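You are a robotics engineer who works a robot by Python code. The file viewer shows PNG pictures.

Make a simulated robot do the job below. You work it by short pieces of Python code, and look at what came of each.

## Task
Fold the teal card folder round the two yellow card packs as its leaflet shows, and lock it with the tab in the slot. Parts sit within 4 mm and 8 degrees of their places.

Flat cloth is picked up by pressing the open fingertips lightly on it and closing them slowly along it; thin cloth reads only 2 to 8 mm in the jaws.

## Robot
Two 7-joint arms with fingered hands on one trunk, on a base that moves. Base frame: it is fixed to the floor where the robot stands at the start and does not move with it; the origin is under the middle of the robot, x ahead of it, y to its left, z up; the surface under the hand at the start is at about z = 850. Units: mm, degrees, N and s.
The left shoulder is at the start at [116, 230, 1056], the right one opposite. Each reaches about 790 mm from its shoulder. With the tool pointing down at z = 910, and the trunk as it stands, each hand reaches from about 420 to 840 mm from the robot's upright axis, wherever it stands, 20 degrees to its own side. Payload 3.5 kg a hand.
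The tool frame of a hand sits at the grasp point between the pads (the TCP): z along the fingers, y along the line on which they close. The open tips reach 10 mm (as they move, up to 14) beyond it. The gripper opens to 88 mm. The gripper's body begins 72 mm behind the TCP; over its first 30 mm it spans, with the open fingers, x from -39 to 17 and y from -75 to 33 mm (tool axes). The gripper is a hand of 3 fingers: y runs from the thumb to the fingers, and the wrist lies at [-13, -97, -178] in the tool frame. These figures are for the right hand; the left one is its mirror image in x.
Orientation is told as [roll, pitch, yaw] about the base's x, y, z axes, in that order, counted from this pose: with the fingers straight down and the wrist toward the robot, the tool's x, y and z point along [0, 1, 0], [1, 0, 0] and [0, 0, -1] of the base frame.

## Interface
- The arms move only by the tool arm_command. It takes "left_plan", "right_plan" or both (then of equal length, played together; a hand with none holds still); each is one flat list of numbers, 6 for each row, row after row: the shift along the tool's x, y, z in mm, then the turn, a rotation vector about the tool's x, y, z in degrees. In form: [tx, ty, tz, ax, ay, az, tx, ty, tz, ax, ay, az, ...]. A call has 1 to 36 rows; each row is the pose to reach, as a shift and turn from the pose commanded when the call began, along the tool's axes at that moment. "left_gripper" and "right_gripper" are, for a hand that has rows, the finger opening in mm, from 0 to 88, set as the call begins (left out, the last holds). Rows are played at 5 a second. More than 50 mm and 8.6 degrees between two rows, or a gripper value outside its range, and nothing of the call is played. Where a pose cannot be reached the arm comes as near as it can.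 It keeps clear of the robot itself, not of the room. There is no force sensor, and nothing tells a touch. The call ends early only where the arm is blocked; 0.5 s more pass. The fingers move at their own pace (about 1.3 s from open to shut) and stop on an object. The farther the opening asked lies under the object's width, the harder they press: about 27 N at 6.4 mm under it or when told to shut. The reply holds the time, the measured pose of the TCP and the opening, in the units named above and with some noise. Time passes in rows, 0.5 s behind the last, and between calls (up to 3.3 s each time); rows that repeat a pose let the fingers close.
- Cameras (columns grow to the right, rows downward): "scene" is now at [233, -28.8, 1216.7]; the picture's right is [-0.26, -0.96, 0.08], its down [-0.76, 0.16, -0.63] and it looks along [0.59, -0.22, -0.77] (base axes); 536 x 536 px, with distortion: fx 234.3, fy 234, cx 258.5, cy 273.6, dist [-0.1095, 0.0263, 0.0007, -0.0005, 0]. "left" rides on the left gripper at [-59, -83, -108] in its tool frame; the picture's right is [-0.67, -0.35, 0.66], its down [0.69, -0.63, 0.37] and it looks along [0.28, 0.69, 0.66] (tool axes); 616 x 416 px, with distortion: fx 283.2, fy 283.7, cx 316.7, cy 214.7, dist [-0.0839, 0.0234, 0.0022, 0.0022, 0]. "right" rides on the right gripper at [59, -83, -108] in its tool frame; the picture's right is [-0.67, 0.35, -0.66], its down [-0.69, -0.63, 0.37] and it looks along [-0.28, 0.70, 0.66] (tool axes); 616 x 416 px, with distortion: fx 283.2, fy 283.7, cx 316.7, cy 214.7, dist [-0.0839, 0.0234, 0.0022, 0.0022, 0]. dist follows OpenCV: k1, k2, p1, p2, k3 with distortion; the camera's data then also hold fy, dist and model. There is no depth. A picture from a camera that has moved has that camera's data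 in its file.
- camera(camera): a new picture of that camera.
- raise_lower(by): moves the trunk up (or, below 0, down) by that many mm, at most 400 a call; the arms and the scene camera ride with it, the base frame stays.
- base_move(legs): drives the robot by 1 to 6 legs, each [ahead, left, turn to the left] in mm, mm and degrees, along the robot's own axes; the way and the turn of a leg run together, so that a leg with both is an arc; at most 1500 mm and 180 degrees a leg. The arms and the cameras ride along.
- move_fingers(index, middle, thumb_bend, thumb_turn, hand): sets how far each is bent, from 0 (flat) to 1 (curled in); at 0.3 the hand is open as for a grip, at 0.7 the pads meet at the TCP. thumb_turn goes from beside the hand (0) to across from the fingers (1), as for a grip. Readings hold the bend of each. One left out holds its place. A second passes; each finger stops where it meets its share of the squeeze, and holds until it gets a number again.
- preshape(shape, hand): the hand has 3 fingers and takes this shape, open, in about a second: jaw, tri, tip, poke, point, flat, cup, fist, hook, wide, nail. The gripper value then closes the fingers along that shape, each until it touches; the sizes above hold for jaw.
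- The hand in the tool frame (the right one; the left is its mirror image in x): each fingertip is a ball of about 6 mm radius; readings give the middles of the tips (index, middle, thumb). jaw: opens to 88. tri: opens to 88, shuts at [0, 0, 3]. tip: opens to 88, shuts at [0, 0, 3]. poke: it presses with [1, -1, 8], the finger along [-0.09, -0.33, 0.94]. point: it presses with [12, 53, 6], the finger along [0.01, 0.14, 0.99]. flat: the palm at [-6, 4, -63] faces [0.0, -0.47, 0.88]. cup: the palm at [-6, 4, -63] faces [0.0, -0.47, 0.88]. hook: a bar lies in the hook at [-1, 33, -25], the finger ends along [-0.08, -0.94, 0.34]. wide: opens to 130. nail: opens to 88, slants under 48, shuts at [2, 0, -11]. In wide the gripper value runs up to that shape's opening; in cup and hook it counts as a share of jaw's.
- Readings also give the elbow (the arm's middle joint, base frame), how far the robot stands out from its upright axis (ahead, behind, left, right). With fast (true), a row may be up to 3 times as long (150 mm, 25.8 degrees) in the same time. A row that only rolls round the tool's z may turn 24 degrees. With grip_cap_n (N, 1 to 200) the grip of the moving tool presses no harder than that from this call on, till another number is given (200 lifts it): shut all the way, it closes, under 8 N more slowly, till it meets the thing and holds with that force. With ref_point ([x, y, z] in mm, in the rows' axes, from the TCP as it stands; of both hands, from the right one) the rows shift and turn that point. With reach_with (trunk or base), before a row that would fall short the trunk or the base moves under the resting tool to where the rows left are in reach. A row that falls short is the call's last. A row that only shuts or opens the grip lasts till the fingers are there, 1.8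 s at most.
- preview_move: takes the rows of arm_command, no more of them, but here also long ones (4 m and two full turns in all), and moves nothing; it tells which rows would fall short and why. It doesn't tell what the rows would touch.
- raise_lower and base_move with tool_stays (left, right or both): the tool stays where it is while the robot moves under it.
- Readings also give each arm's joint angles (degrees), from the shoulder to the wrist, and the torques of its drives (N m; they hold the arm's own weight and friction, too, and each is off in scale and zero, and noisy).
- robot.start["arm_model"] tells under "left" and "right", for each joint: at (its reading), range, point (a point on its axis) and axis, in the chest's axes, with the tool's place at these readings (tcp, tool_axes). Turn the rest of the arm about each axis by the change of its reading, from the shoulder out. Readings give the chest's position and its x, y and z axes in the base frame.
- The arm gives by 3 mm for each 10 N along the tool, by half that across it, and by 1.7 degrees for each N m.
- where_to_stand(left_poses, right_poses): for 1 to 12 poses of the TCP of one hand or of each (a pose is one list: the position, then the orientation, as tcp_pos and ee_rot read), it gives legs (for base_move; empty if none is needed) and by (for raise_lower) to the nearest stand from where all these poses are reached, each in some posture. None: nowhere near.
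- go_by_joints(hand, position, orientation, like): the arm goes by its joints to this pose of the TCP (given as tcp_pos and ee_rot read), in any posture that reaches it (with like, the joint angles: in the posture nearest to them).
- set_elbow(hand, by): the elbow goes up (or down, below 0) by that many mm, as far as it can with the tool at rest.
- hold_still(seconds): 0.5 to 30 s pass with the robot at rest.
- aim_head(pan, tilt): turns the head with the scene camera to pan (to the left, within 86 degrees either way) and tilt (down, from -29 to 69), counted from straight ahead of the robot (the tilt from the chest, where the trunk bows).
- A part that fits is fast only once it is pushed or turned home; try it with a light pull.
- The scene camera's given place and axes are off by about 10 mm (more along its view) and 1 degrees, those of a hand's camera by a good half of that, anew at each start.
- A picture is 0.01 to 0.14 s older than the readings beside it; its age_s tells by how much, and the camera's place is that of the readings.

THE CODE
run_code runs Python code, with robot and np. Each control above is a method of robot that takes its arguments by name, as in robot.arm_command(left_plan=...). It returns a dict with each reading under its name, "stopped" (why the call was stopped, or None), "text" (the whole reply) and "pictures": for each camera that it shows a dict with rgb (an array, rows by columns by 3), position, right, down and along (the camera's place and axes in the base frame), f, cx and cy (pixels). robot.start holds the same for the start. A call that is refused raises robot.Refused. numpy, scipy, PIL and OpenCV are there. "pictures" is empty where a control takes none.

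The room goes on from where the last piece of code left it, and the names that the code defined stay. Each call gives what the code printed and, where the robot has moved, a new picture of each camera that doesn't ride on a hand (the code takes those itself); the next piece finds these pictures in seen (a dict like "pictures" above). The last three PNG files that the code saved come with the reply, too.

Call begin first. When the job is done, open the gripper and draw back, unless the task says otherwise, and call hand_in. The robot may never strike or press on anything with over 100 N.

Request:
begin()

```text
The code runs in /workdir/runs/start0.
time_s: 0.0
left_tcp_pos: [466.1, 29.7, 1080.7]
left_ee_rot: [0.1, 0.1, -0.1]
left_finger_gap: 87.7
left_shape: jaw
left_bend: [0.3, 0.3, 0.3, 0.97]
left_fingertips: [[-4.6, 48.9, 2.1], [8.9, 49.8, 3.3], [-0.1, -50.5, 1.3]]
left_joint angles: [136.7, 54.6, -74.9, 112.8, 127.5, -112.5, 125.5]
left_joint torques: [7.4, 2.82, 5.26, -3.8, -0.38, -0.04, -0.01]
left_elbow: [342.7, 325.5, 1230.0]
right_tcp_pos: [415.1, -383.4, 1068.6]
right_ee_rot: [0.0, 0.1, -0.1]
right_finger_gap: 87.8
right_shape: jaw
right_bend: [0.3, 0.3, 0.3, 0.97]
right_fingertips: [[4.9, 48.4, 1.6], [-9.2, 49.8, 3.4], [-0.6, -50.1, 0.9]]
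right_joint angles: [65.3, 140.5, -32.8, 122.2, 140.7, -65.7, 38.6]
right_joint torques: [2.31, 6.15, 4.36, -4.19, 0.04, 0.22, 0.08]
right_elbow: [34.4, -459.2, 1224.0]
trunk travel left (down, up): [-125.0, 330.0]
robot x, y, heading: [-0.8, 0.8, 0.0]
stands out: [530.0, 238.0, 381.0, 536.0]
chest position: [59.1, -1.8, 1038.8]
chest axes: [[0.9587, 0.0003, -0.2845], [0.0, 1.0, 0.0011], [0.2845, -0.001, 0.9587]]
head pan, tilt: [-15.9, 34.9]
at 0 s; pictures: scene
```

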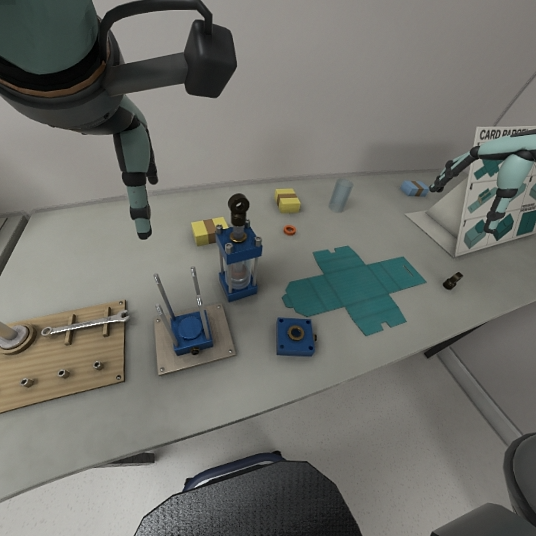

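```python
from PIL import Image
import cv2
print(robot.start.keys())
print(robot.start['arm_model'])
p=robot.start['pictures']['scene']
print({k:v for k,v in p.items() if k!='rgb'})
def sv(pic,name,s=1,crop=None):
    im=Image.fromarray(np.asarray(pic['rgb'] if isinstance(pic,dict) else pic).astype(np.uint8))
    if crop: im=im.crop(crop)
    im=im.resize((int(im.width*s),int(im.height*s)),Image.LANCZOS)
    im.save(name)
sv(p,'s.png',2)
r=robot.camera(camera='right'); pr=r['pictures']['right']; sv(pr,'r.png',2)
print({k:v for k,v in pr.items() if k!='rgb'})
r=robot.camera(camera='left'); pl=r['pictures']['left']; sv(pl,'l.png',2)
```

```text
dict_keys(['stopped', 'text', 'time_s', 'left_tcp_pos', 'left_ee_rot', 'left_finger_gap', 'left_shape', 'left_bend', 'left_fingertips', 'left_joint angles', 'left_joint torques', 'left_elbow', 'right_tcp_pos', 'right_ee_rot', 'right_finger_gap', 'right_shape', 'right_bend', 'right_fingertips', 'right_joint angles', 'right_joint torques', 'right_elbow', 'trunk travel left (down, up)', 'robot x, y, heading', 'stands out', 'chest position', 'chest axes', 'head pan, tilt', 'pictures', 'arm_model'])
{'left': {'at': [136.69, 54.57, -74.9, 112.82, 127.53, -112.48, 125.5], 'range': [[-66.0, 170.0], [-23.0, 147.0], [-147.0, 147.0], [2.0, 144.0], [-164.0, 164.0], [-164.0, 164.0], [-172.0, 172.0]], 'point': [[36.4, 174.1, 0.3], [50.0, 231.4, 33.2], [99.0, 268.4, 99.4], [219.5, 328.4, 264.1], [234.9, 237.7, 291.4], [231.8, 43.5, 299.4], [276.1, 43.5, 266.8]], 'axis': [[0.0007, -0.9556, -0.2945], [-0.7299, -0.2018, 0.6531], [-0.5427, -0.4098, -0.7332], [0.8129, -0.037, -0.5812], [0.016, 0.999, -0.0411], [-0.8206, 0.5026, -0.2721], [-0.8055, 0.0008, 0.5926]], 'slides': [False, False, False, False, False, False, False], 'tcp': [375.6, 30.7, 156.8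], 'tool_axes': [[0.0001, 1.0, -0.0011], [0.958, 0.0002, 0.2867], [0.2867, -0.0011, -0.958]]}, 'right': {'at': [65.28, 140.48, -32.77, 122.17, 140.74, -65.68, 38.63], 'range': [[-66.0, 170.0], [-23.0, 147.0], [-147.0, 147.0], [2.0, 144.0], [-164.0, 164.0], [-164.0, 164.0], [-172.0, 172.0]], 'point': [[36.3, -171.9, 0.7], [54.4, -235.9, 11.8], [9.2, -301.8, 53.9], [-74.3, -459.0, 170.5], [8.4, -451.9, 218.5], [185.3, -395.0, 275.5], [229.6, -395.0, 242.9]], 'axis': [[-0.0013, -0.955, 0.2965], [-0.4154, -0.2692, -0.8689], [-0.5003, -0.7301, 0.4654], [-0.4139, 0.6738, 0.6121], [0.9101, 0.2925, 0.2934], [0.7225, -0.6773, 0.1387], [0.8054, -0.0007, -0.5927]], 'slides': [False, False, False, False, False, False, False], 'tcp': [329.1, -382.4, 132.9], 'tool_axes': [[0.001, 1.0, 0.0003], [0.9581, -0.0011, 0.2865], [0.2865, 0.0, -0.9581]]}}
{'position': array([ 233. ,  -28.8, 1216.7]), 'right': array([-0.2621, -0.962 ,  0.0768]), 'down': array([-0.761 ,  0.1571, -0.6295]), 'along': array([ 0.5935, -0.2234, -0.7732]), 'f': 234.3, 'cx': 258.5, 'cy': 273.6, 'fy': 234.0, 'dist': array([-0.1095,  0.0263,  0.0007, -0.0005,  0.    ]), 'model': 'radial', 'age_s': 0.043}
{'position': array([ 330.7, -325.6, 1176. ]), 'right': array([ 0.3474, -0.6722,  0.6537]), 'down': array([-0.6307, -0.6834, -0.3675]), 'along': array([ 0.6939, -0.2847, -0.6614]), 'f': 283.2, 'cx': 316.7, 'cy': 214.7, 'fy': 283.7, 'dist': array([-0.0839,  0.0234,  0.0022,  0.0022,  0.    ]), 'model': 'radial', 'age_s': 0.029}
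at 0 s; pictures: s.png, r.png, l.png
```

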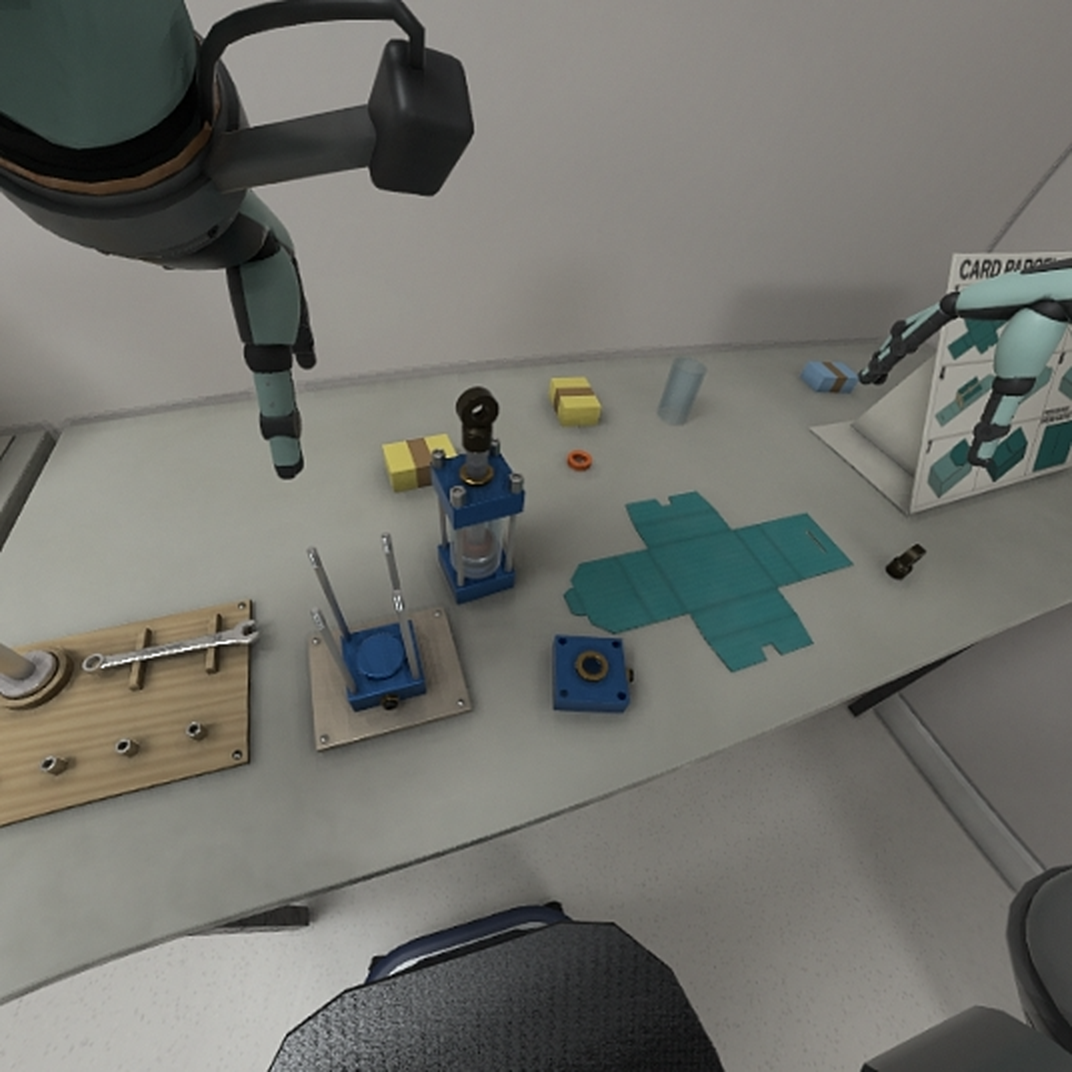

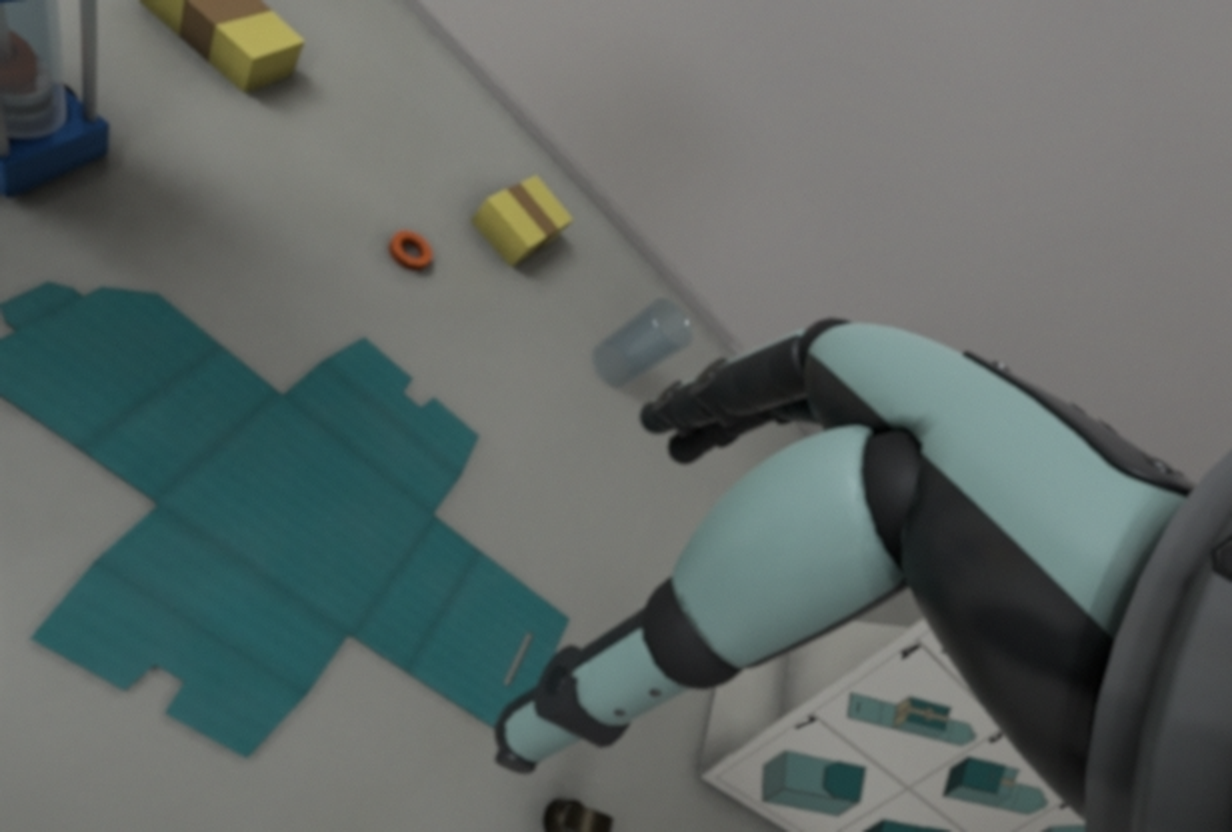

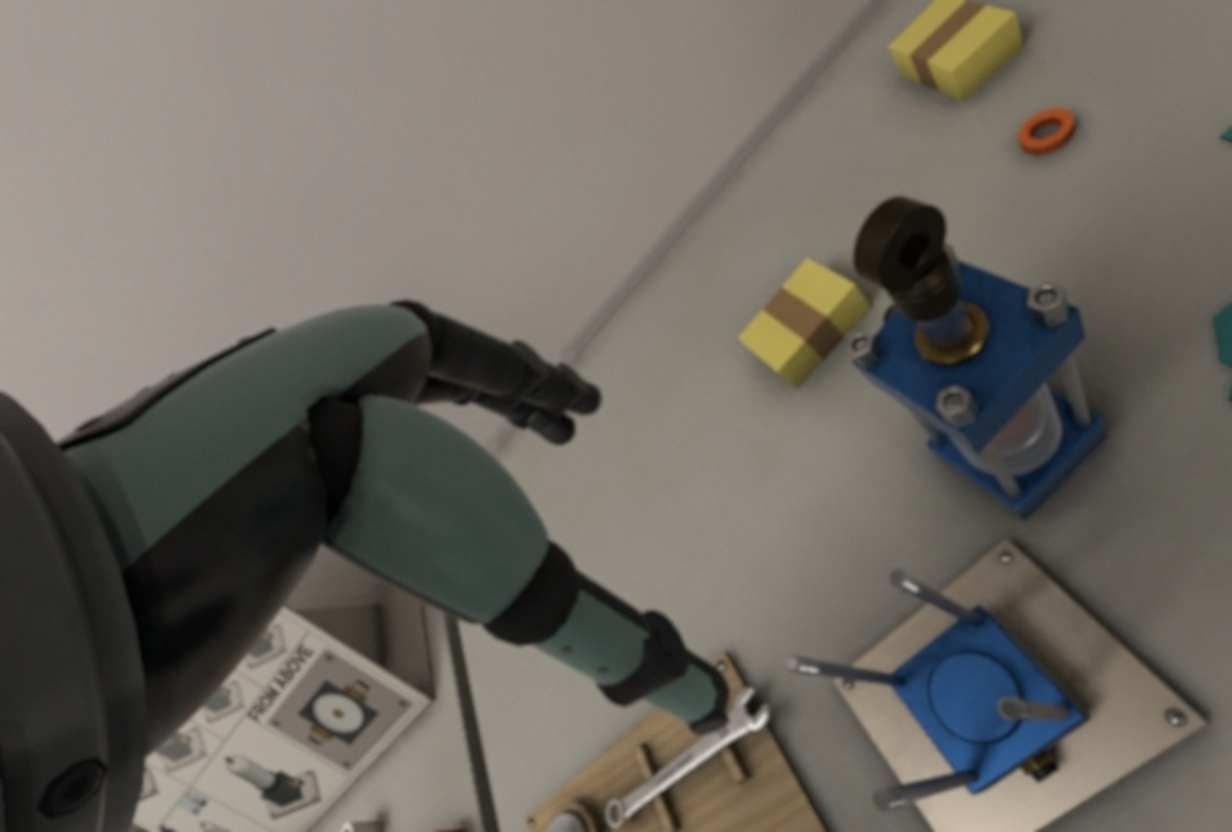

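```python
from scipy.spatial.transform import Rotation as Rot, Slerp
R0=np.array([[0,1,0],[1,0,0],[0,0,-1.]]).T
def Rof(rpy): return Rot.from_euler('xyz',rpy,degrees=True).as_matrix()@R0
def rpyof(R): return Rot.from_matrix(R@R0.T).as_euler('xyz',degrees=True)
def Kof(p): return np.array([[p['f'],0,p['cx']],[0,p.get('fy',p['f']),p['cy']],[0,0,1.]])
def ray(p,u,v):
    xy=cv2.undistortPointsIter(np.array([[[u,v]]],float),Kof(p),np.array(p['dist']),None,None,(3,100,1e-9))[0,0]
    d=xy[0]*np.array(p['right'])+xy[1]*np.array(p['down'])+np.array(p['along'])
    return np.array(p['position'],float),d/np.linalg.norm(d)
def onz(p,u,v,z=850):
    o,d=ray(p,u,v); return o+d*(z-o[2])/d[2]
def proj(p,X):
    X=np.atleast_2d(np.array(X,float))-np.array(p['position'])
    C=np.stack([X@p['right'],X@p['down'],X@p['along']],1)
    uv,_=cv2.projectPoints(C,np.zeros(3),np.zeros(3),Kof(p),np.array(p['dist']))
    return uv[:,0]
def tri(obs):
    A=np.zeros((3,3));b=np.zeros(3)
    for p,u,v in obs:
        o,d=ray(p,u,v);M=np.eye(3)-np.outer(d,d);A+=M;b+=M@o
    X=np.linalg.solve(A,b)
    return X,[float(np.linalg.norm(np.cross(X-ray(p,u,v)[0],ray(p,u,v)[1]))) for p,u,v in obs]
np.set_printoptions(precision=1,suppress=True,linewidth=150)
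ps=robot.start['pictures']['scene']
for n,(u,v) in dict(c1=(646,548),c2=(730,529),c3=(778,586),c4=(690,613),tab=(565,597),slotend1=(808,514),slotend2=(852,564),leafL=(911,513),leafbase=(810,428),y1=(420,480),y2=(577,415),glass=(675,418),blk=(905,565),cap=(590,680),cyl=(478,585)).items():
    print(n,onz(ps,u/2,v/2))
for n,(u,v) in dict(c1=(285,393),c2=(434,513),c3=(351,635),c4=(157,505),leafL=(703,776)).items():
    print(n,onz(pr,u/2,v/2))
for a,b in [((646,548),(285,393)),((730,529),(434,513)),((778,586),(351,635)),((690,613),(157,505))]:
    print(tri([(ps,a[0]/2,a[1]/2),(pr,b[0]/2,b[1]/2)]))
r=robot.aim_head(pan=-55,tilt=20)
print(r['text'])
```

```text
c1 [ 486.  -267.6  850. ]
c2 [ 491.4 -377.6  850. ]
c3 [ 409.6 -387.3  850. ]
c4 [ 402.8 -276.   850. ]
tab [ 446.8 -163.3  850. ]
slotend1 [ 493.2 -494.6  850. ]
slotend2 [ 415.  -498.1  850. ]
leafL [ 466.5 -651.6  850. ]
leafbase [ 647.1 -624.   850. ]
y1 [631.2 -52.8 850. ]
y2 [ 721.4 -275.7  850. ]
glass [ 695.7 -415.   850. ]
blk [ 398.2 -568.9  850. ]
cap [ 363.  -157.3  850. ]
cyl [477.5 -86.4 850. ]
c1 [ 490.1 -266.9  850. ]
c2 [ 494.1 -375.9  850. ]
c3 [ 411.  -381.1  850. ]
c4 [ 405.1 -270.2  850. ]
leafL [ 468.4 -646.6  850. ]
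(array([ 487.9, -267.5,  850.4]), [1.8326984009794742, 1.8326984009793865])
(array([ 491.6, -375.8,  852.1]), [1.3848408989130476, 1.3848408989131555])
(array([ 407.8, -380.2,  857. ]), [1.4986731266943343, 1.4986731266943434])
(array([ 401.9, -271.7,  856.1]), [1.8326932901017856, 1.8326932901017758])
time_s: 1.5
left_tcp_pos: [465.9, 29.3, 1080.7]
left_ee_rot: [0.1, 0.1, -0.1]
left_finger_gap: 87.7
left_shape: jaw
left_bend: [0.3, 0.3, 0.3, 0.97]
left_fingertips: [[-4.6, 48.9, 2.1], [8.9, 49.8, 3.3], [-0.1, -50.5, 1.3]]
left_joint angles: [136.8, 54.5, -75.0, 112.7, 127.6, -112.5, 125.5]
left_joint torques: [7.53, 2.72, 5.13, -3.78, -0.38, -0.06, 0.01]
left_elbow: [342.7, 325.5, 1230.0]
right_tcp_pos: [415.2, -383.5, 1068.2]
right_ee_rot: [0.1, 0.1, -0.1]
right_finger_gap: 87.8
right_shape: jaw
right_bend: [0.3, 0.3, 0.3, 0.97]
right_fingertips: [[4.9, 48.4, 1.6], [-9.2, 49.8, 3.4], [-0.6, -50.1, 0.9]]
right_joint angles: [65.3, 140.4, -32.8, 122.2, 140.8, -65.7, 38.6]
right_joint torques: [2.24, 6.27, 4.21, -3.95, 0.01, 0.23, 0.04]
right_elbow: [36.5, -459.2, 1223.2]
trunk travel left (down, up): [-125.0, 330.0]
robot x, y, heading: [-0.8, 0.8, 0.0]
stands out: [530.0, 238.0, 380.0, 536.0]
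chest position: [59.1, -1.8, 1038.8]
chest axes: [[0.9587, 0.0003, -0.2845], [0.0, 1.0, 0.0011], [0.2845, -0.0011, 0.9587]]
head pan, tilt: [-55.0, 19.9]
at 1 s; pictures: scene
```

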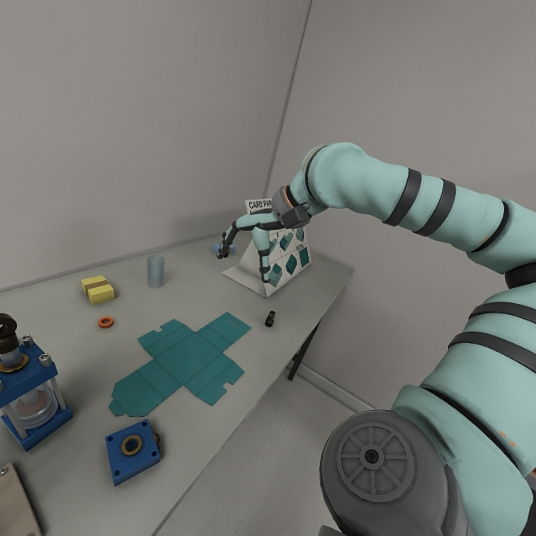

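```python
p2=seen['scene']
print(onz(p2,267,297),onz(p2,311,262),onz(p2,352,269))
print(tri([(p2,246,200),(ps,955/2,254/2)]))
print('table edge',onz(ps,0,502),onz(ps,300,401),onz(ps,536,298), 'back',onz(ps,100,201),onz(ps,400,172))
ST={}
CMD={}
def upd(r):
    ST.update({k:v for k,v in r.items() if k not in('pictures',)})
    return r
def meas(h): return np.array(ST[h+'_tcp_pos'],float),Rof(ST[h+'_ee_rot'])
def sync(h=None):
    for k in ([h] if h else ['left','right']): CMD[k]=meas(k)
upd(r); sync()
def interp(p0,Ra,p1,Rb,step=30,ang=6,n=None):
    rv=Rot.from_matrix(Ra.T@Rb).as_rotvec()
    if n is None: n=max(1,int(np.ceil(max(np.linalg.norm(np.array(p1)-p0)/step,np.degrees(np.linalg.norm(rv))/ang))))
    return [(p0+(np.array(p1,float)-p0)*i/n,Ra@Rot.from_rotvec(rv*i/n).as_matrix()) for i in range(1,n+1)]
def rows(h,poses):
    p0,Ra=CMD[h]; out=[]
    for p,R in poses:
        out+=list(Ra.T@(np.array(p)-p0))+list(Rot.from_matrix(Ra.T@R).as_rotvec(degrees=True))
    return [float(x) for x in out]
def brief(h):
    p,R=meas(h); pc,Rc=CMD[h]
    return f"{h}: pos {p} rot {np.array(ST[h+'_ee_rot'])} err {p-pc} ang {np.degrees(np.linalg.norm(Rot.from_matrix(Rc.T@R).as_rotvec())):.1f} gap {ST[h+'_finger_gap']}"
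def play(L=None,R=None,lg=None,rg=None,quiet=False,**kw):
    n=max(len(L or []),len(R or []))
    if L: L=list(L)+[L[-1]]*(n-len(L))
    if R: R=list(R)+[R[-1]]*(n-len(R))
    for i in range(0,n,36):
        a=dict(kw)
        if L:
            a['left_plan']=rows('left',L[i:i+36])
            if lg is not None and i==0: a['left_gripper']=lg
        if R:
            a['right_plan']=rows('right',R[i:i+36])
            if rg is not None and i==0: a['right_gripper']=rg
        r=upd(robot.arm_command(**a))
        if L: CMD['left']=(np.array(L[i:i+36][-1][0],float),L[i:i+36][-1][1])
        if R: CMD['right']=(np.array(R[i:i+36][-1][0],float),R[i:i+36][-1][1])
        extra=[l for l in r['text'].split('\n') if not any(l.startswith(k) for k in('time_s','left_','right_','trunk travel','robot x','stands out','chest','head pan'))]
        if extra: print('EXTRA',extra)
        if r['stopped']:
            print('STOPPED',r['stopped'])
            if L: print(brief('left')); sync('left')
            if R: print(brief('right')); sync('right')
            return False
    if not quiet:
        if L: print(brief('left'))
        if R: print(brief('right'))
    return True
def path(h,wps,step=30,ang=6):
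    p,R=CMD[h]; out=[]
    for w in wps:
        q=np.array(w[0],float); Q=R if w[1] is None else (Rof(w[1]) if np.shape(w[1])==(3,) else w[1])
        out+=interp(p,R,q,Q,step,ang); p,R=q,Q
    return out
def mv(h,pos,rot=None,g=None,step=30,ang=6,**kw):
    P=path(h,[(pos,rot)],step,ang)
    return play(L=P,lg=g,**kw) if h=='left' else play(R=P,rg=g,**kw)
def prev(h,poses):
    r=robot.preview_move(**{h+'_plan':rows(h,poses)}); print(r['text']); return r
def cam(c):
    r=robot.camera(camera=c); return r['pictures'][c]
r=prev('right',path('right',[([340,-700,1040],[0,-20,0])]))
```

```text
[ 456.8 -641.   850. ] [  483.5 -1042.    850. ] [  326.3 -1189.6   850. ]
(array([ 652.5, -693.6, 1091.5]), [3.5444403880001794, 3.544440388000106])
table edge [254.2 237.8 850. ] [ 271.3 -131.3  850. ] [ 309.4 -763.9  850. ] back [843.  216.5 850. ] [ 891.  -803.1  850. ]
every row is in reach
right fingertips at the last pose, as now bent (base frame): [[386.0, -695.0, 1057.0], [387.0, -709.0, 1057.0], [292.0, -700.0, 1024.0]]
at 1 s; pictures: scene
```

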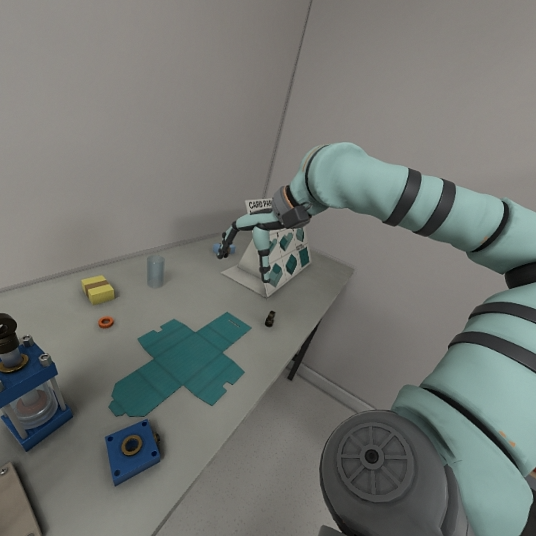

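```python
P=path('right',[([350,-600,1080],[0,0,-15]),([360,-830,1060],[0,0,-25])])
r=prev('right',P)
if 'every row' in r['text']:
    play(R=P)
    pr=cam('right'); sv(pr,'r.png',2)
```

```text
right hand would fall short: row 16 (row 16: the arm is stretched; short by 33.0 mm and 1.0 degrees; no clear posture reaches the last pose from here; it does with the base 0.0 mm ahead and -100.0 to the left; it does with the tool turned by [-28.0, -10.0, 0.0] degrees about the base axes; with reach_with the robot looks for a place from which the rows are in reach)
right fingertips at the last pose, as now bent (base frame): [[405.0, -846.0, 1061.0], [400.0, -860.0, 1060.0], [314.0, -809.0, 1062.0]]
at 1 s; pictures: scene
```

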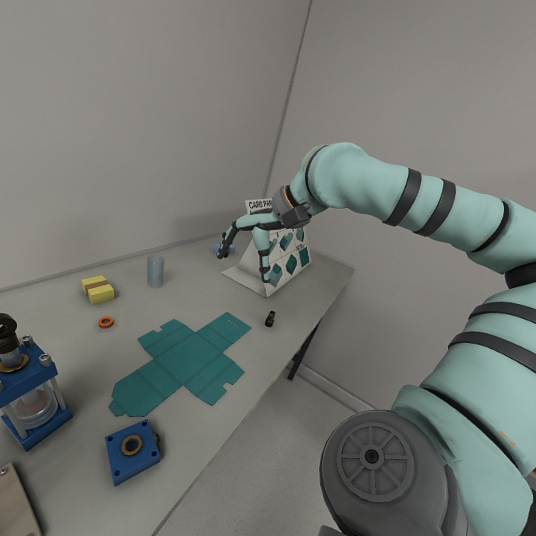

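```python
print('cyl top',tri([(ps,477/2,407/2),(pl,908/2,248/2)]))
print('legs',onz(p2,290,378,0),onz(ps,855/2,712/2,0),onz(ps,305/2,915/2,0))
r=upd(robot.aim_head(pan=-40,tilt=60))
```

```text
cyl top (array([ 542.5,  -94.5, 1000.4]), [3.1550211061826423, 3.155021106182623])
legs [  362.7 -1171.6     0. ] [  366.1 -1190.7     0. ] [298.8 316.9   0. ]
at 3 s; pictures: scene
```

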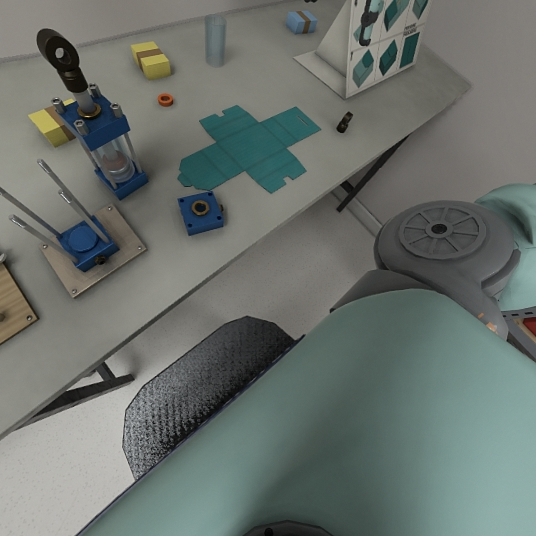

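```python
mv('left',[440,60,1120])
r=upd(robot.base_move(legs=[[0,-320,0]])); print(r['text']); sync()
r=upd(robot.aim_head(pan=-15,tilt=35))
```

```text
EXTRA ["left joints allow a turn about the tool's z of: [100.0, -50.0]"]
left: pos [ 439.    60.3 1119.4] rot [ 0.1  0.1 -0.1] err [-1.   0.3 -0.6] ang 0.0 gap 87.7
time_s: 7.2
left_tcp_pos: [438.3, -250.8, 1119.8]
left_ee_rot: [0.1, 0.1, -0.2]
left_finger_gap: 87.7
left_shape: jaw
left_bend: [0.3, 0.3, 0.3, 0.97]
left_fingertips: [[-4.6, 48.9, 2.1], [8.9, 49.8, 3.3], [-0.1, -50.5, 1.3]]
left_joint angles: [142.6, 61.8, -74.0, 115.1, 136.7, -115.6, 123.8]
left_joint torques: [6.27, 1.81, 4.69, -4.26, -0.37, -0.05, -0.03]
left_elbow: [310.5, 43.0, 1250.4]
right_tcp_pos: [413.3, -697.8, 1069.8]
right_ee_rot: [0.2, 0.1, -0.3]
right_finger_gap: 87.9
right_shape: jaw
right_bend: [0.3, 0.3, 0.3, 0.97]
right_fingertips: [[4.9, 48.4, 1.6], [-9.2, 49.8, 3.4], [-0.6, -50.1, 0.9]]
right_joint angles: [65.2, 140.4, -32.6, 122.1, 140.8, -65.8, 38.7]
right_joint torques: [1.59, 6.6, 4.42, -4.09, -0.02, 0.22, 0.06]
right_elbow: [31.4, -771.2, 1219.4]
trunk travel left (down, up): [-125.0, 330.0]
robot x, y, heading: [0.2, -309.3, -0.3]
stands out: [502.0, 238.0, 415.0, 536.0]
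chest position: [58.1, -312.5, 1038.8]
chest axes: [[0.9587, -0.0039, -0.2843], [0.0043, 1.0, 0.0008], [0.2843, -0.002, 0.9587]]
head pan, tilt: [-40.0, 59.9]
at 8 s; pictures: scene
```

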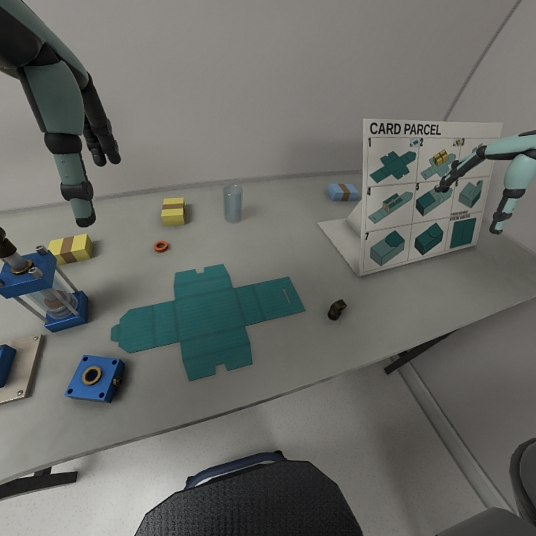

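```python
sync()
ps3=seen['scene']
print(onz(ps3,360,277),onz(ps3,476,246))
print(tri([(ps3,364,119),(ps,955/2,254/2),(p2,246,200)]))
P=path('right',[([370,-760,1070],[0,0,-10]),([375,-860,1040],[0,-10,-25])])
r=prev('right',P)
if 'every row' in r['text']:
    play(R=P)
    pr=cam('right'); sv(pr,'r.png',2)
```

```text
[ 462.1 -650.8  850. ] [  490.6 -1059.2   850. ]
(array([ 615.7, -639. , 1104.2]), [1.2550064813533897, 4.111094060163548, 5.162601928937875])
every row is in reach
right fingertips at the last pose, as now bent (base frame): [[420.0, -875.0, 1048.0], [415.0, -888.0, 1047.0], [329.0, -838.0, 1032.0]]
EXTRA ["right joints allow a turn about the tool's z of: [100.0, -80.0]"]
right: pos [ 372.3 -857.2 1042.7] rot [ -0.2  -9.8 -25.1] err [-2.7  2.8  2.7] ang 0.3 gap 87.6
at 11 s; pictures: scene, r.png
```

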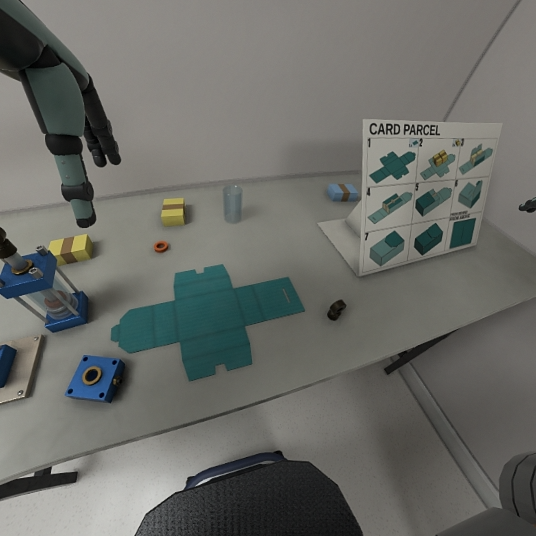

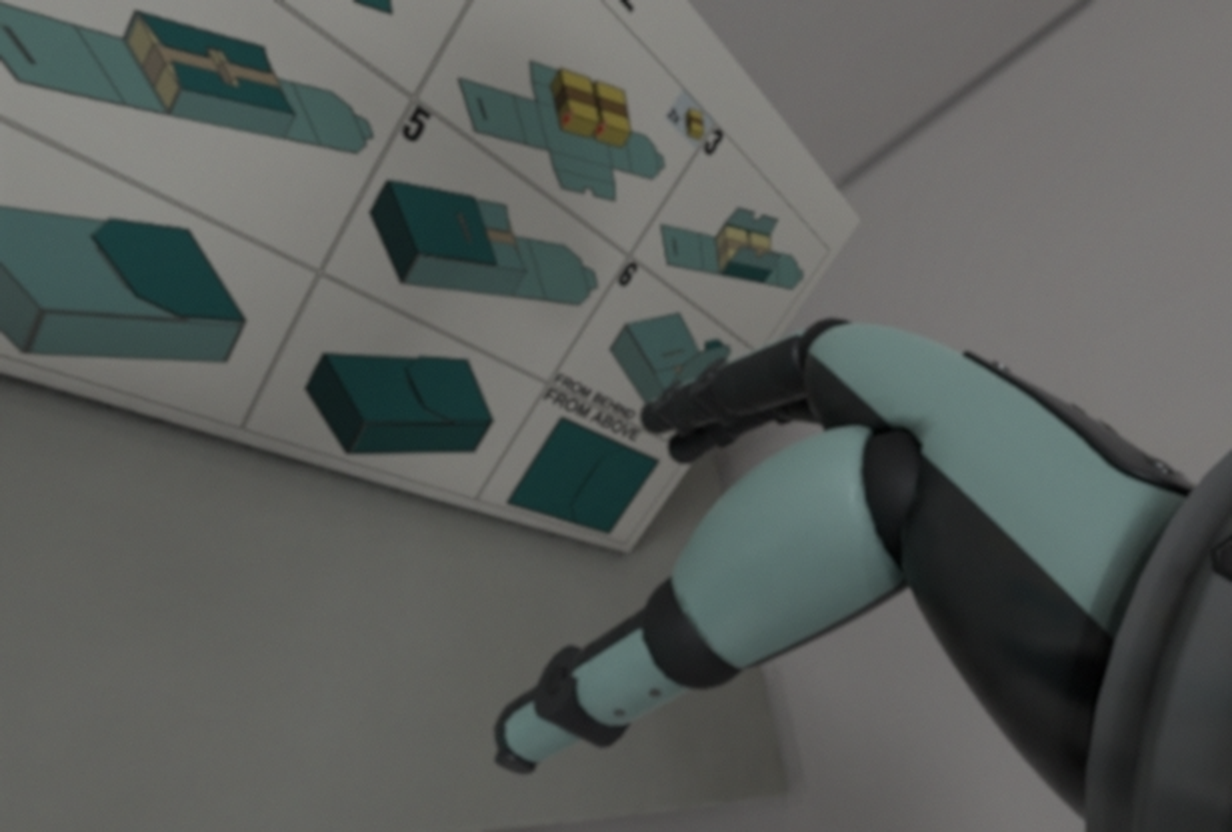

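```python
A=np.array([462,-650.,852]);B=np.array([490,-1059.,852]);C=np.array([616,-639.,1104])
def rect(p,O,U,V,w,h,s=3):
    U=np.array(U,float)/np.linalg.norm(U);V=np.array(V,float)/np.linalg.norm(V)
    a,b=np.meshgrid(np.arange(int(w*s))/s,np.arange(int(h*s))/s)
    X=np.array(O,float)+a[...,None]*U+b[...,None]*V
    D=X-np.array(p['position']);zc=D@p['along']
    x=(D@p['right'])/zc;y=(D@p['down'])/zc
    k1,k2,p1,p2_,k3=p['dist'];r2=x*x+y*y;f=1+k1*r2+k2*r2**2
    xd=x*f+2*p1*x*y+p2_*(r2+2*x*x);yd=y*f+p1*(r2+2*y*y)+2*p2_*x*y
    u=p['f']*xd+p['cx'];v=p['fy']*yd+p['cy'];u[zc<=1]=-10
    return cv2.remap(np.asarray(p['rgb']).astype(np.uint8),u.astype(np.float32),v.astype(np.float32),cv2.INTER_CUBIC)
def enh(im,gain=None):
    im=im.astype(float); hi=np.percentile(im,99.5); return np.clip(255*(im/hi)**0.85,0,255).astype(np.uint8)
CAMOFF={'right':np.array([59,-83,-108.]),'left':np.array([-59,-83,-108.])}
N=np.cross(B-A,C-A);N/=np.linalg.norm(N);print(N*100)
leafpics=[pr]
def leafpose(tgt,rot,dist,uv=(215,130)):
    R=Rof(rot)
    # direction of pixel uv in tool frame
    x=(uv[0]-316.7)/283.2;y=(uv[1]-214.7)/283.7
    d=x*np.array([-0.67,0.35,-0.66])+y*np.array([-0.69,-0.63,0.37])+np.array([-0.28,0.70,0.66]);d/=np.linalg.norm(d)
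    d=R@d; c=np.array(tgt)-dist*d; t=c-R@CAMOFF['right']
    tips=[t+R@np.array(q) for q in ([5,49,2],[-9,50,3],[0,-50,1],[0,62,-40])]
    print('dir',d*100,'tcp',t,'clear',[round(float((q-A)@N)) for q in tips], 'z',[round(q[2]) for q in tips])
    return t,R
def lp(a,b): return A+a*(B-A)+b*(C-A)
for rot in ([0,0,-15],[0,-10,-10],[0,0,-5],[10,0,-10]):
    leafpose(lp(0.45,0.72),rot,190)
```

```text
[-85.1  -5.8  52.2]
dir [ 70.4  -3.3 -71. ] tcp [ 516.7 -898.4 1060.3] clear [35, 37, 117, 48] z [1058, 1057, 1059, 1100]
dir [ 81.5   0.9 -58. ] tcp [ 519.4 -903.4 1051.6] clear [32, 34, 106, 52] z [1058, 1057, 1042, 1102]
dir [ 69.9   9.  -71. ] tcp [ 530.3 -909.2 1060.3] clear [23, 23, 107, 34] z [1058, 1057, 1059, 1100]
dir [ 72.5  14.8 -67.3] tcp [ 522.7 -907.4 1044.7] clear [22, 22, 105, 35] z [1044, 1040, 1044, 1084]
at 11 s; pictures: none, as the robot has not moved
```

```python
outs=[]
for a,b in [(0.75,0.70),(0.45,0.70),(0.2,0.70)]:
    t,R=leafpose(lp(a,b),[0,-10,-12],205,uv=(230,125))
    P=path('right',[(t,R)])
    r=robot.preview_move(right_plan=rows('right',P))
    if 'every row' not in r['text']: print(r['text']); continue
    play(R=P); robot.hold_still(seconds=0.5)
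    q=cam('right'); leafpics.append(q)
    outs.append(enh(rect(q,C,B-A,A-C,420,300,3)))
for i,o in enumerate(outs): Image.fromarray(o).save(f'leaf{i}.png')
```

```text
dir [ 83.8  -4.5 -54.4] tcp [  505.  -1018.5  1047.9] clear [50, 52, 122, 69] z [1054, 1054, 1038, 1098]
EXTRA ["right joints allow a turn about the tool's z of: [110.0, -20.0]"]
right: pos [  503.5 -1018.6  1050.7] rot [  0.1 -10.  -12.1] err [-1.5 -0.1  2.8] ang 0.1 gap 87.6
dir [ 83.8  -4.5 -54.4] tcp [ 496.6 -895.8 1047.9] clear [50, 52, 122, 69] z [1054, 1054, 1038, 1098]
EXTRA ["right joints allow a turn about the tool's z of: [100.0, -50.0]"]
right: pos [ 494.9 -893.4 1049.6] rot [ -0.1 -10.3 -12.4] err [-1.7  2.4  1.7] ang 0.5 gap 87.6
dir [ 83.8  -4.5 -54.4] tcp [ 489.6 -793.6 1047.9] clear [50, 52, 122, 69] z [1054, 1054, 1038, 1098]
EXTRA ["right joints allow a turn about the tool's z of: [70.0, -70.0]"]
right: pos [ 488.5 -791.  1047.6] rot [ -0.1 -10.1 -12.3] err [-1.1  2.6 -0.3] ang 0.3 gap 87.6
at 17 s; pictures: scene, leaf0.png, leaf1.png, leaf2.png
```

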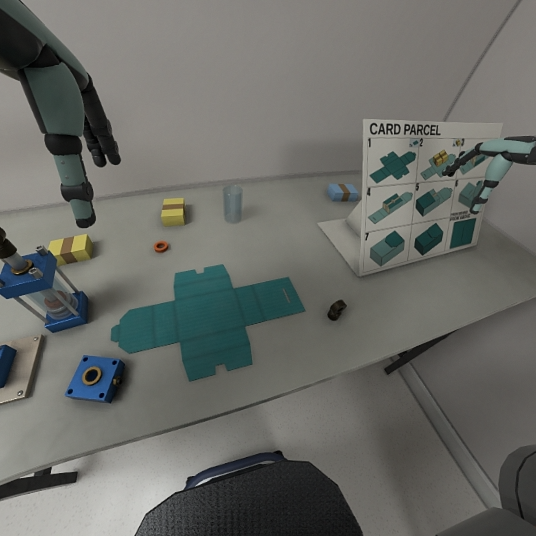

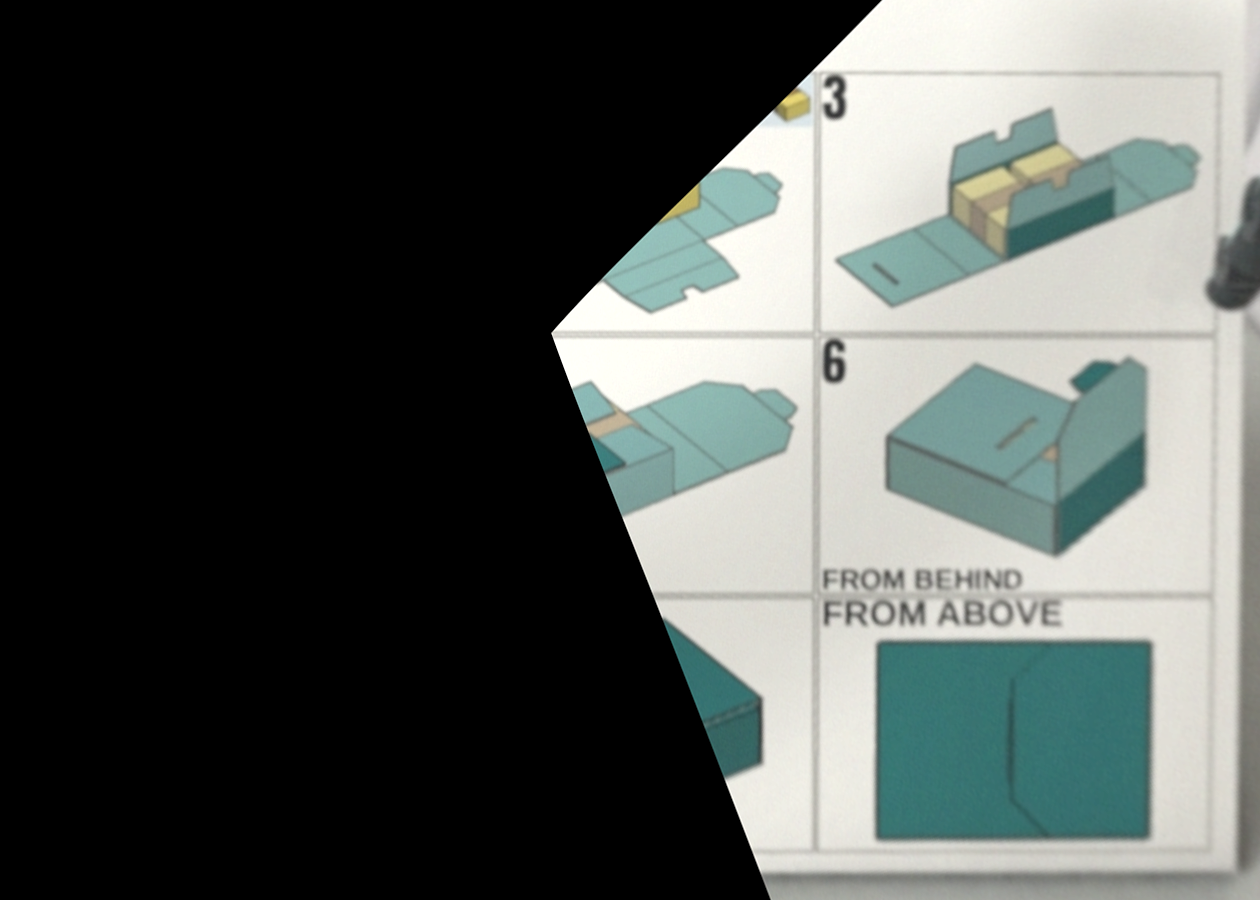

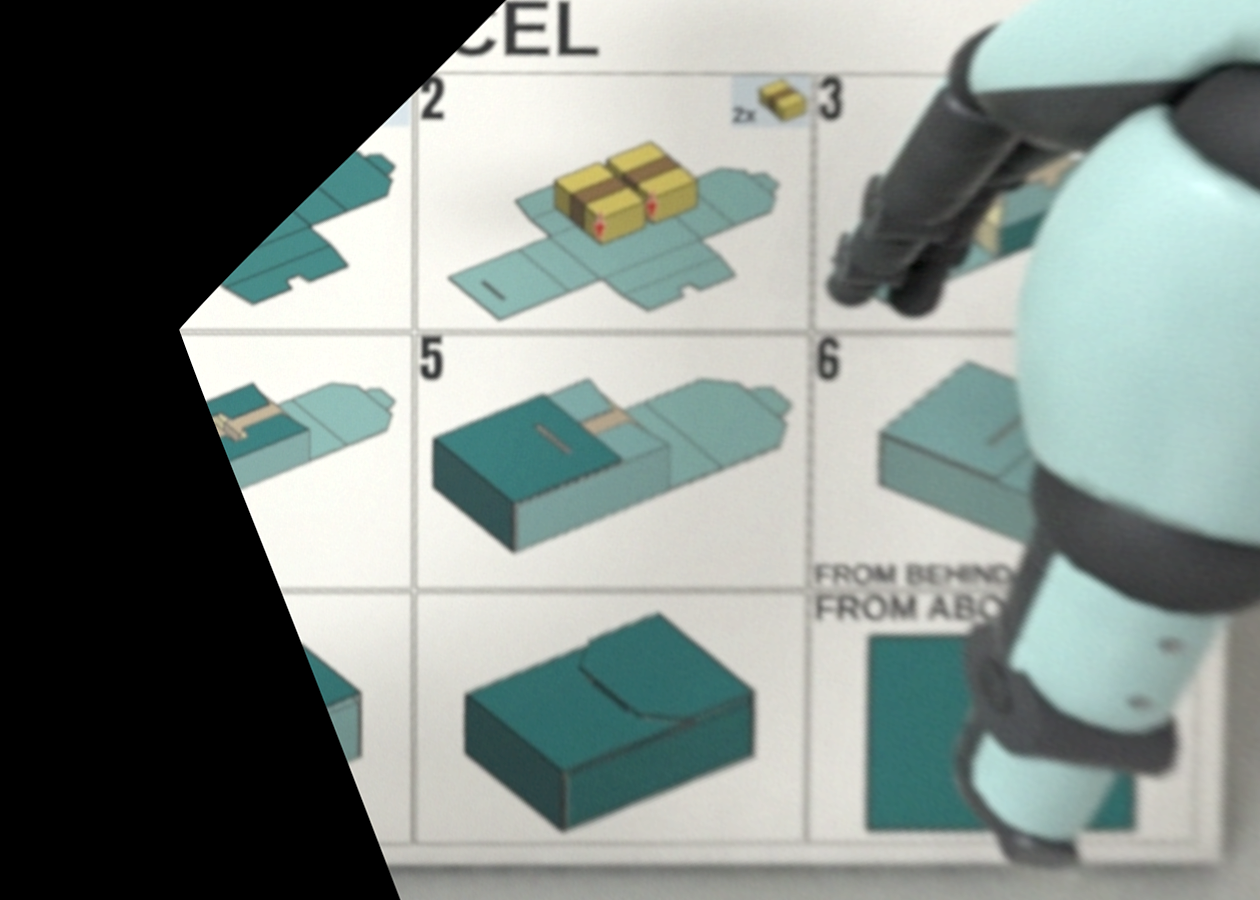

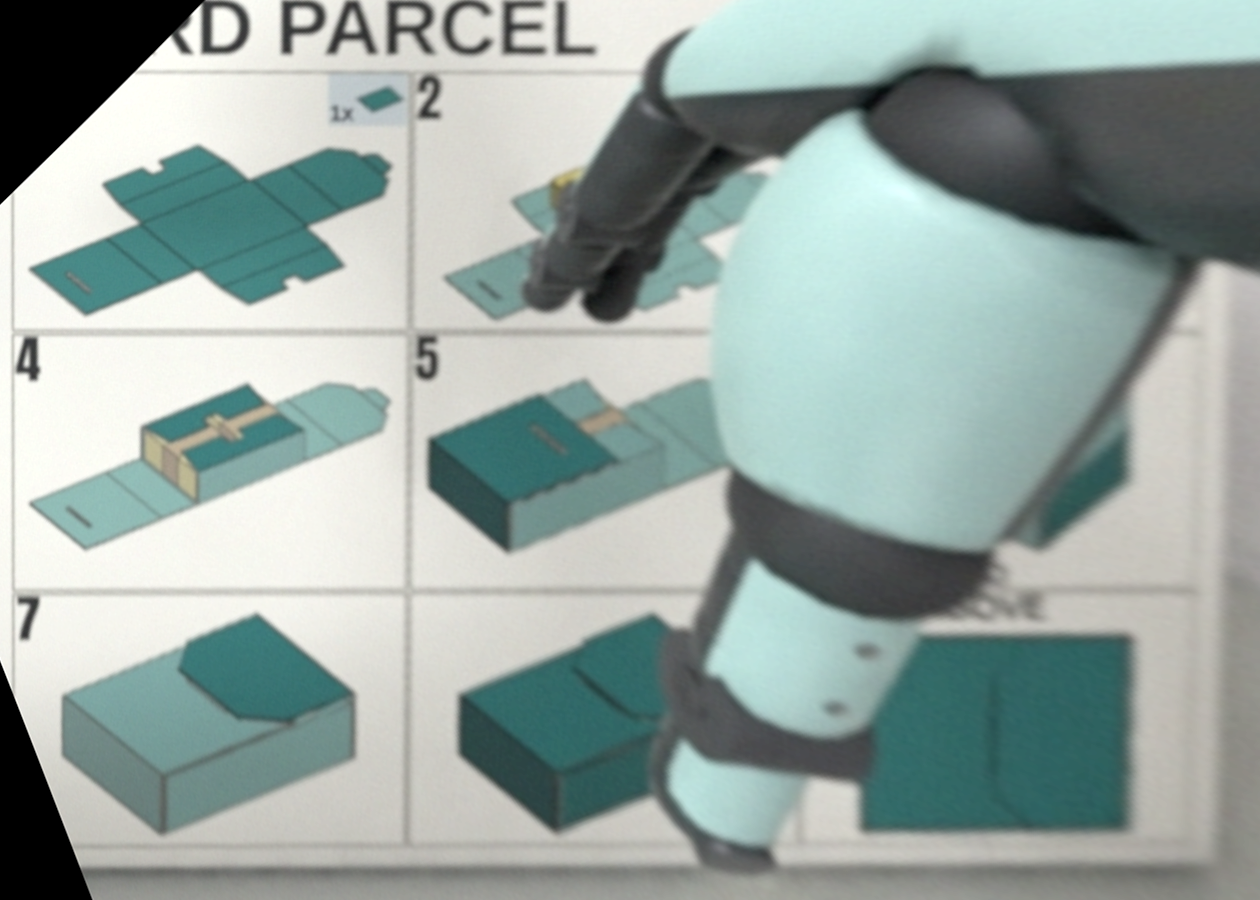

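```python
def settle(t=0.5):
    r=upd(robot.hold_still(seconds=t)); return r
play(R=path('right',[([400,-720,1060],[0,0,-10]),([430,-480,1030],[0,10,0])]))
settle(1); print(brief('right'))
views=[]
q=cam('right'); views.append(('right',q,meas('right'))); sv(q,'r0.png',2)
mv('right',[470,-430,960],[0,15,0]); settle(); print(brief('right'))
q=cam('right'); views.append(('right',q,meas('right'))); sv(q,'r1.png',2)
```

```text
EXTRA ["right joints allow a turn about the tool's z of: [70.0, -90.0]"]
right: pos [ 428.1 -477.8 1034.5] rot [-0.5 10.1 -0.3] err [-1.9  2.2  4.5] ang 0.5 gap 87.6
right: pos [ 427.5 -478.9 1033.2] rot [-0.3 10.1 -0.2] err [-2.5  1.1  3.2] ang 0.3 gap 87.6
EXTRA ["right joints allow a turn about the tool's z of: [70.0, -100.0]"]
right: pos [ 468.  -431.7  961.6] rot [ 0.1 14.8 -0.1] err [-2.  -1.7  1.6] ang 0.3 gap 87.6
right: pos [ 468.  -431.6  961.6] rot [ 0.1 14.8 -0.1] err [-2.  -1.6  1.6] ang 0.3 gap 87.6
at 23 s; pictures: scene, r0.png, r1.png
```

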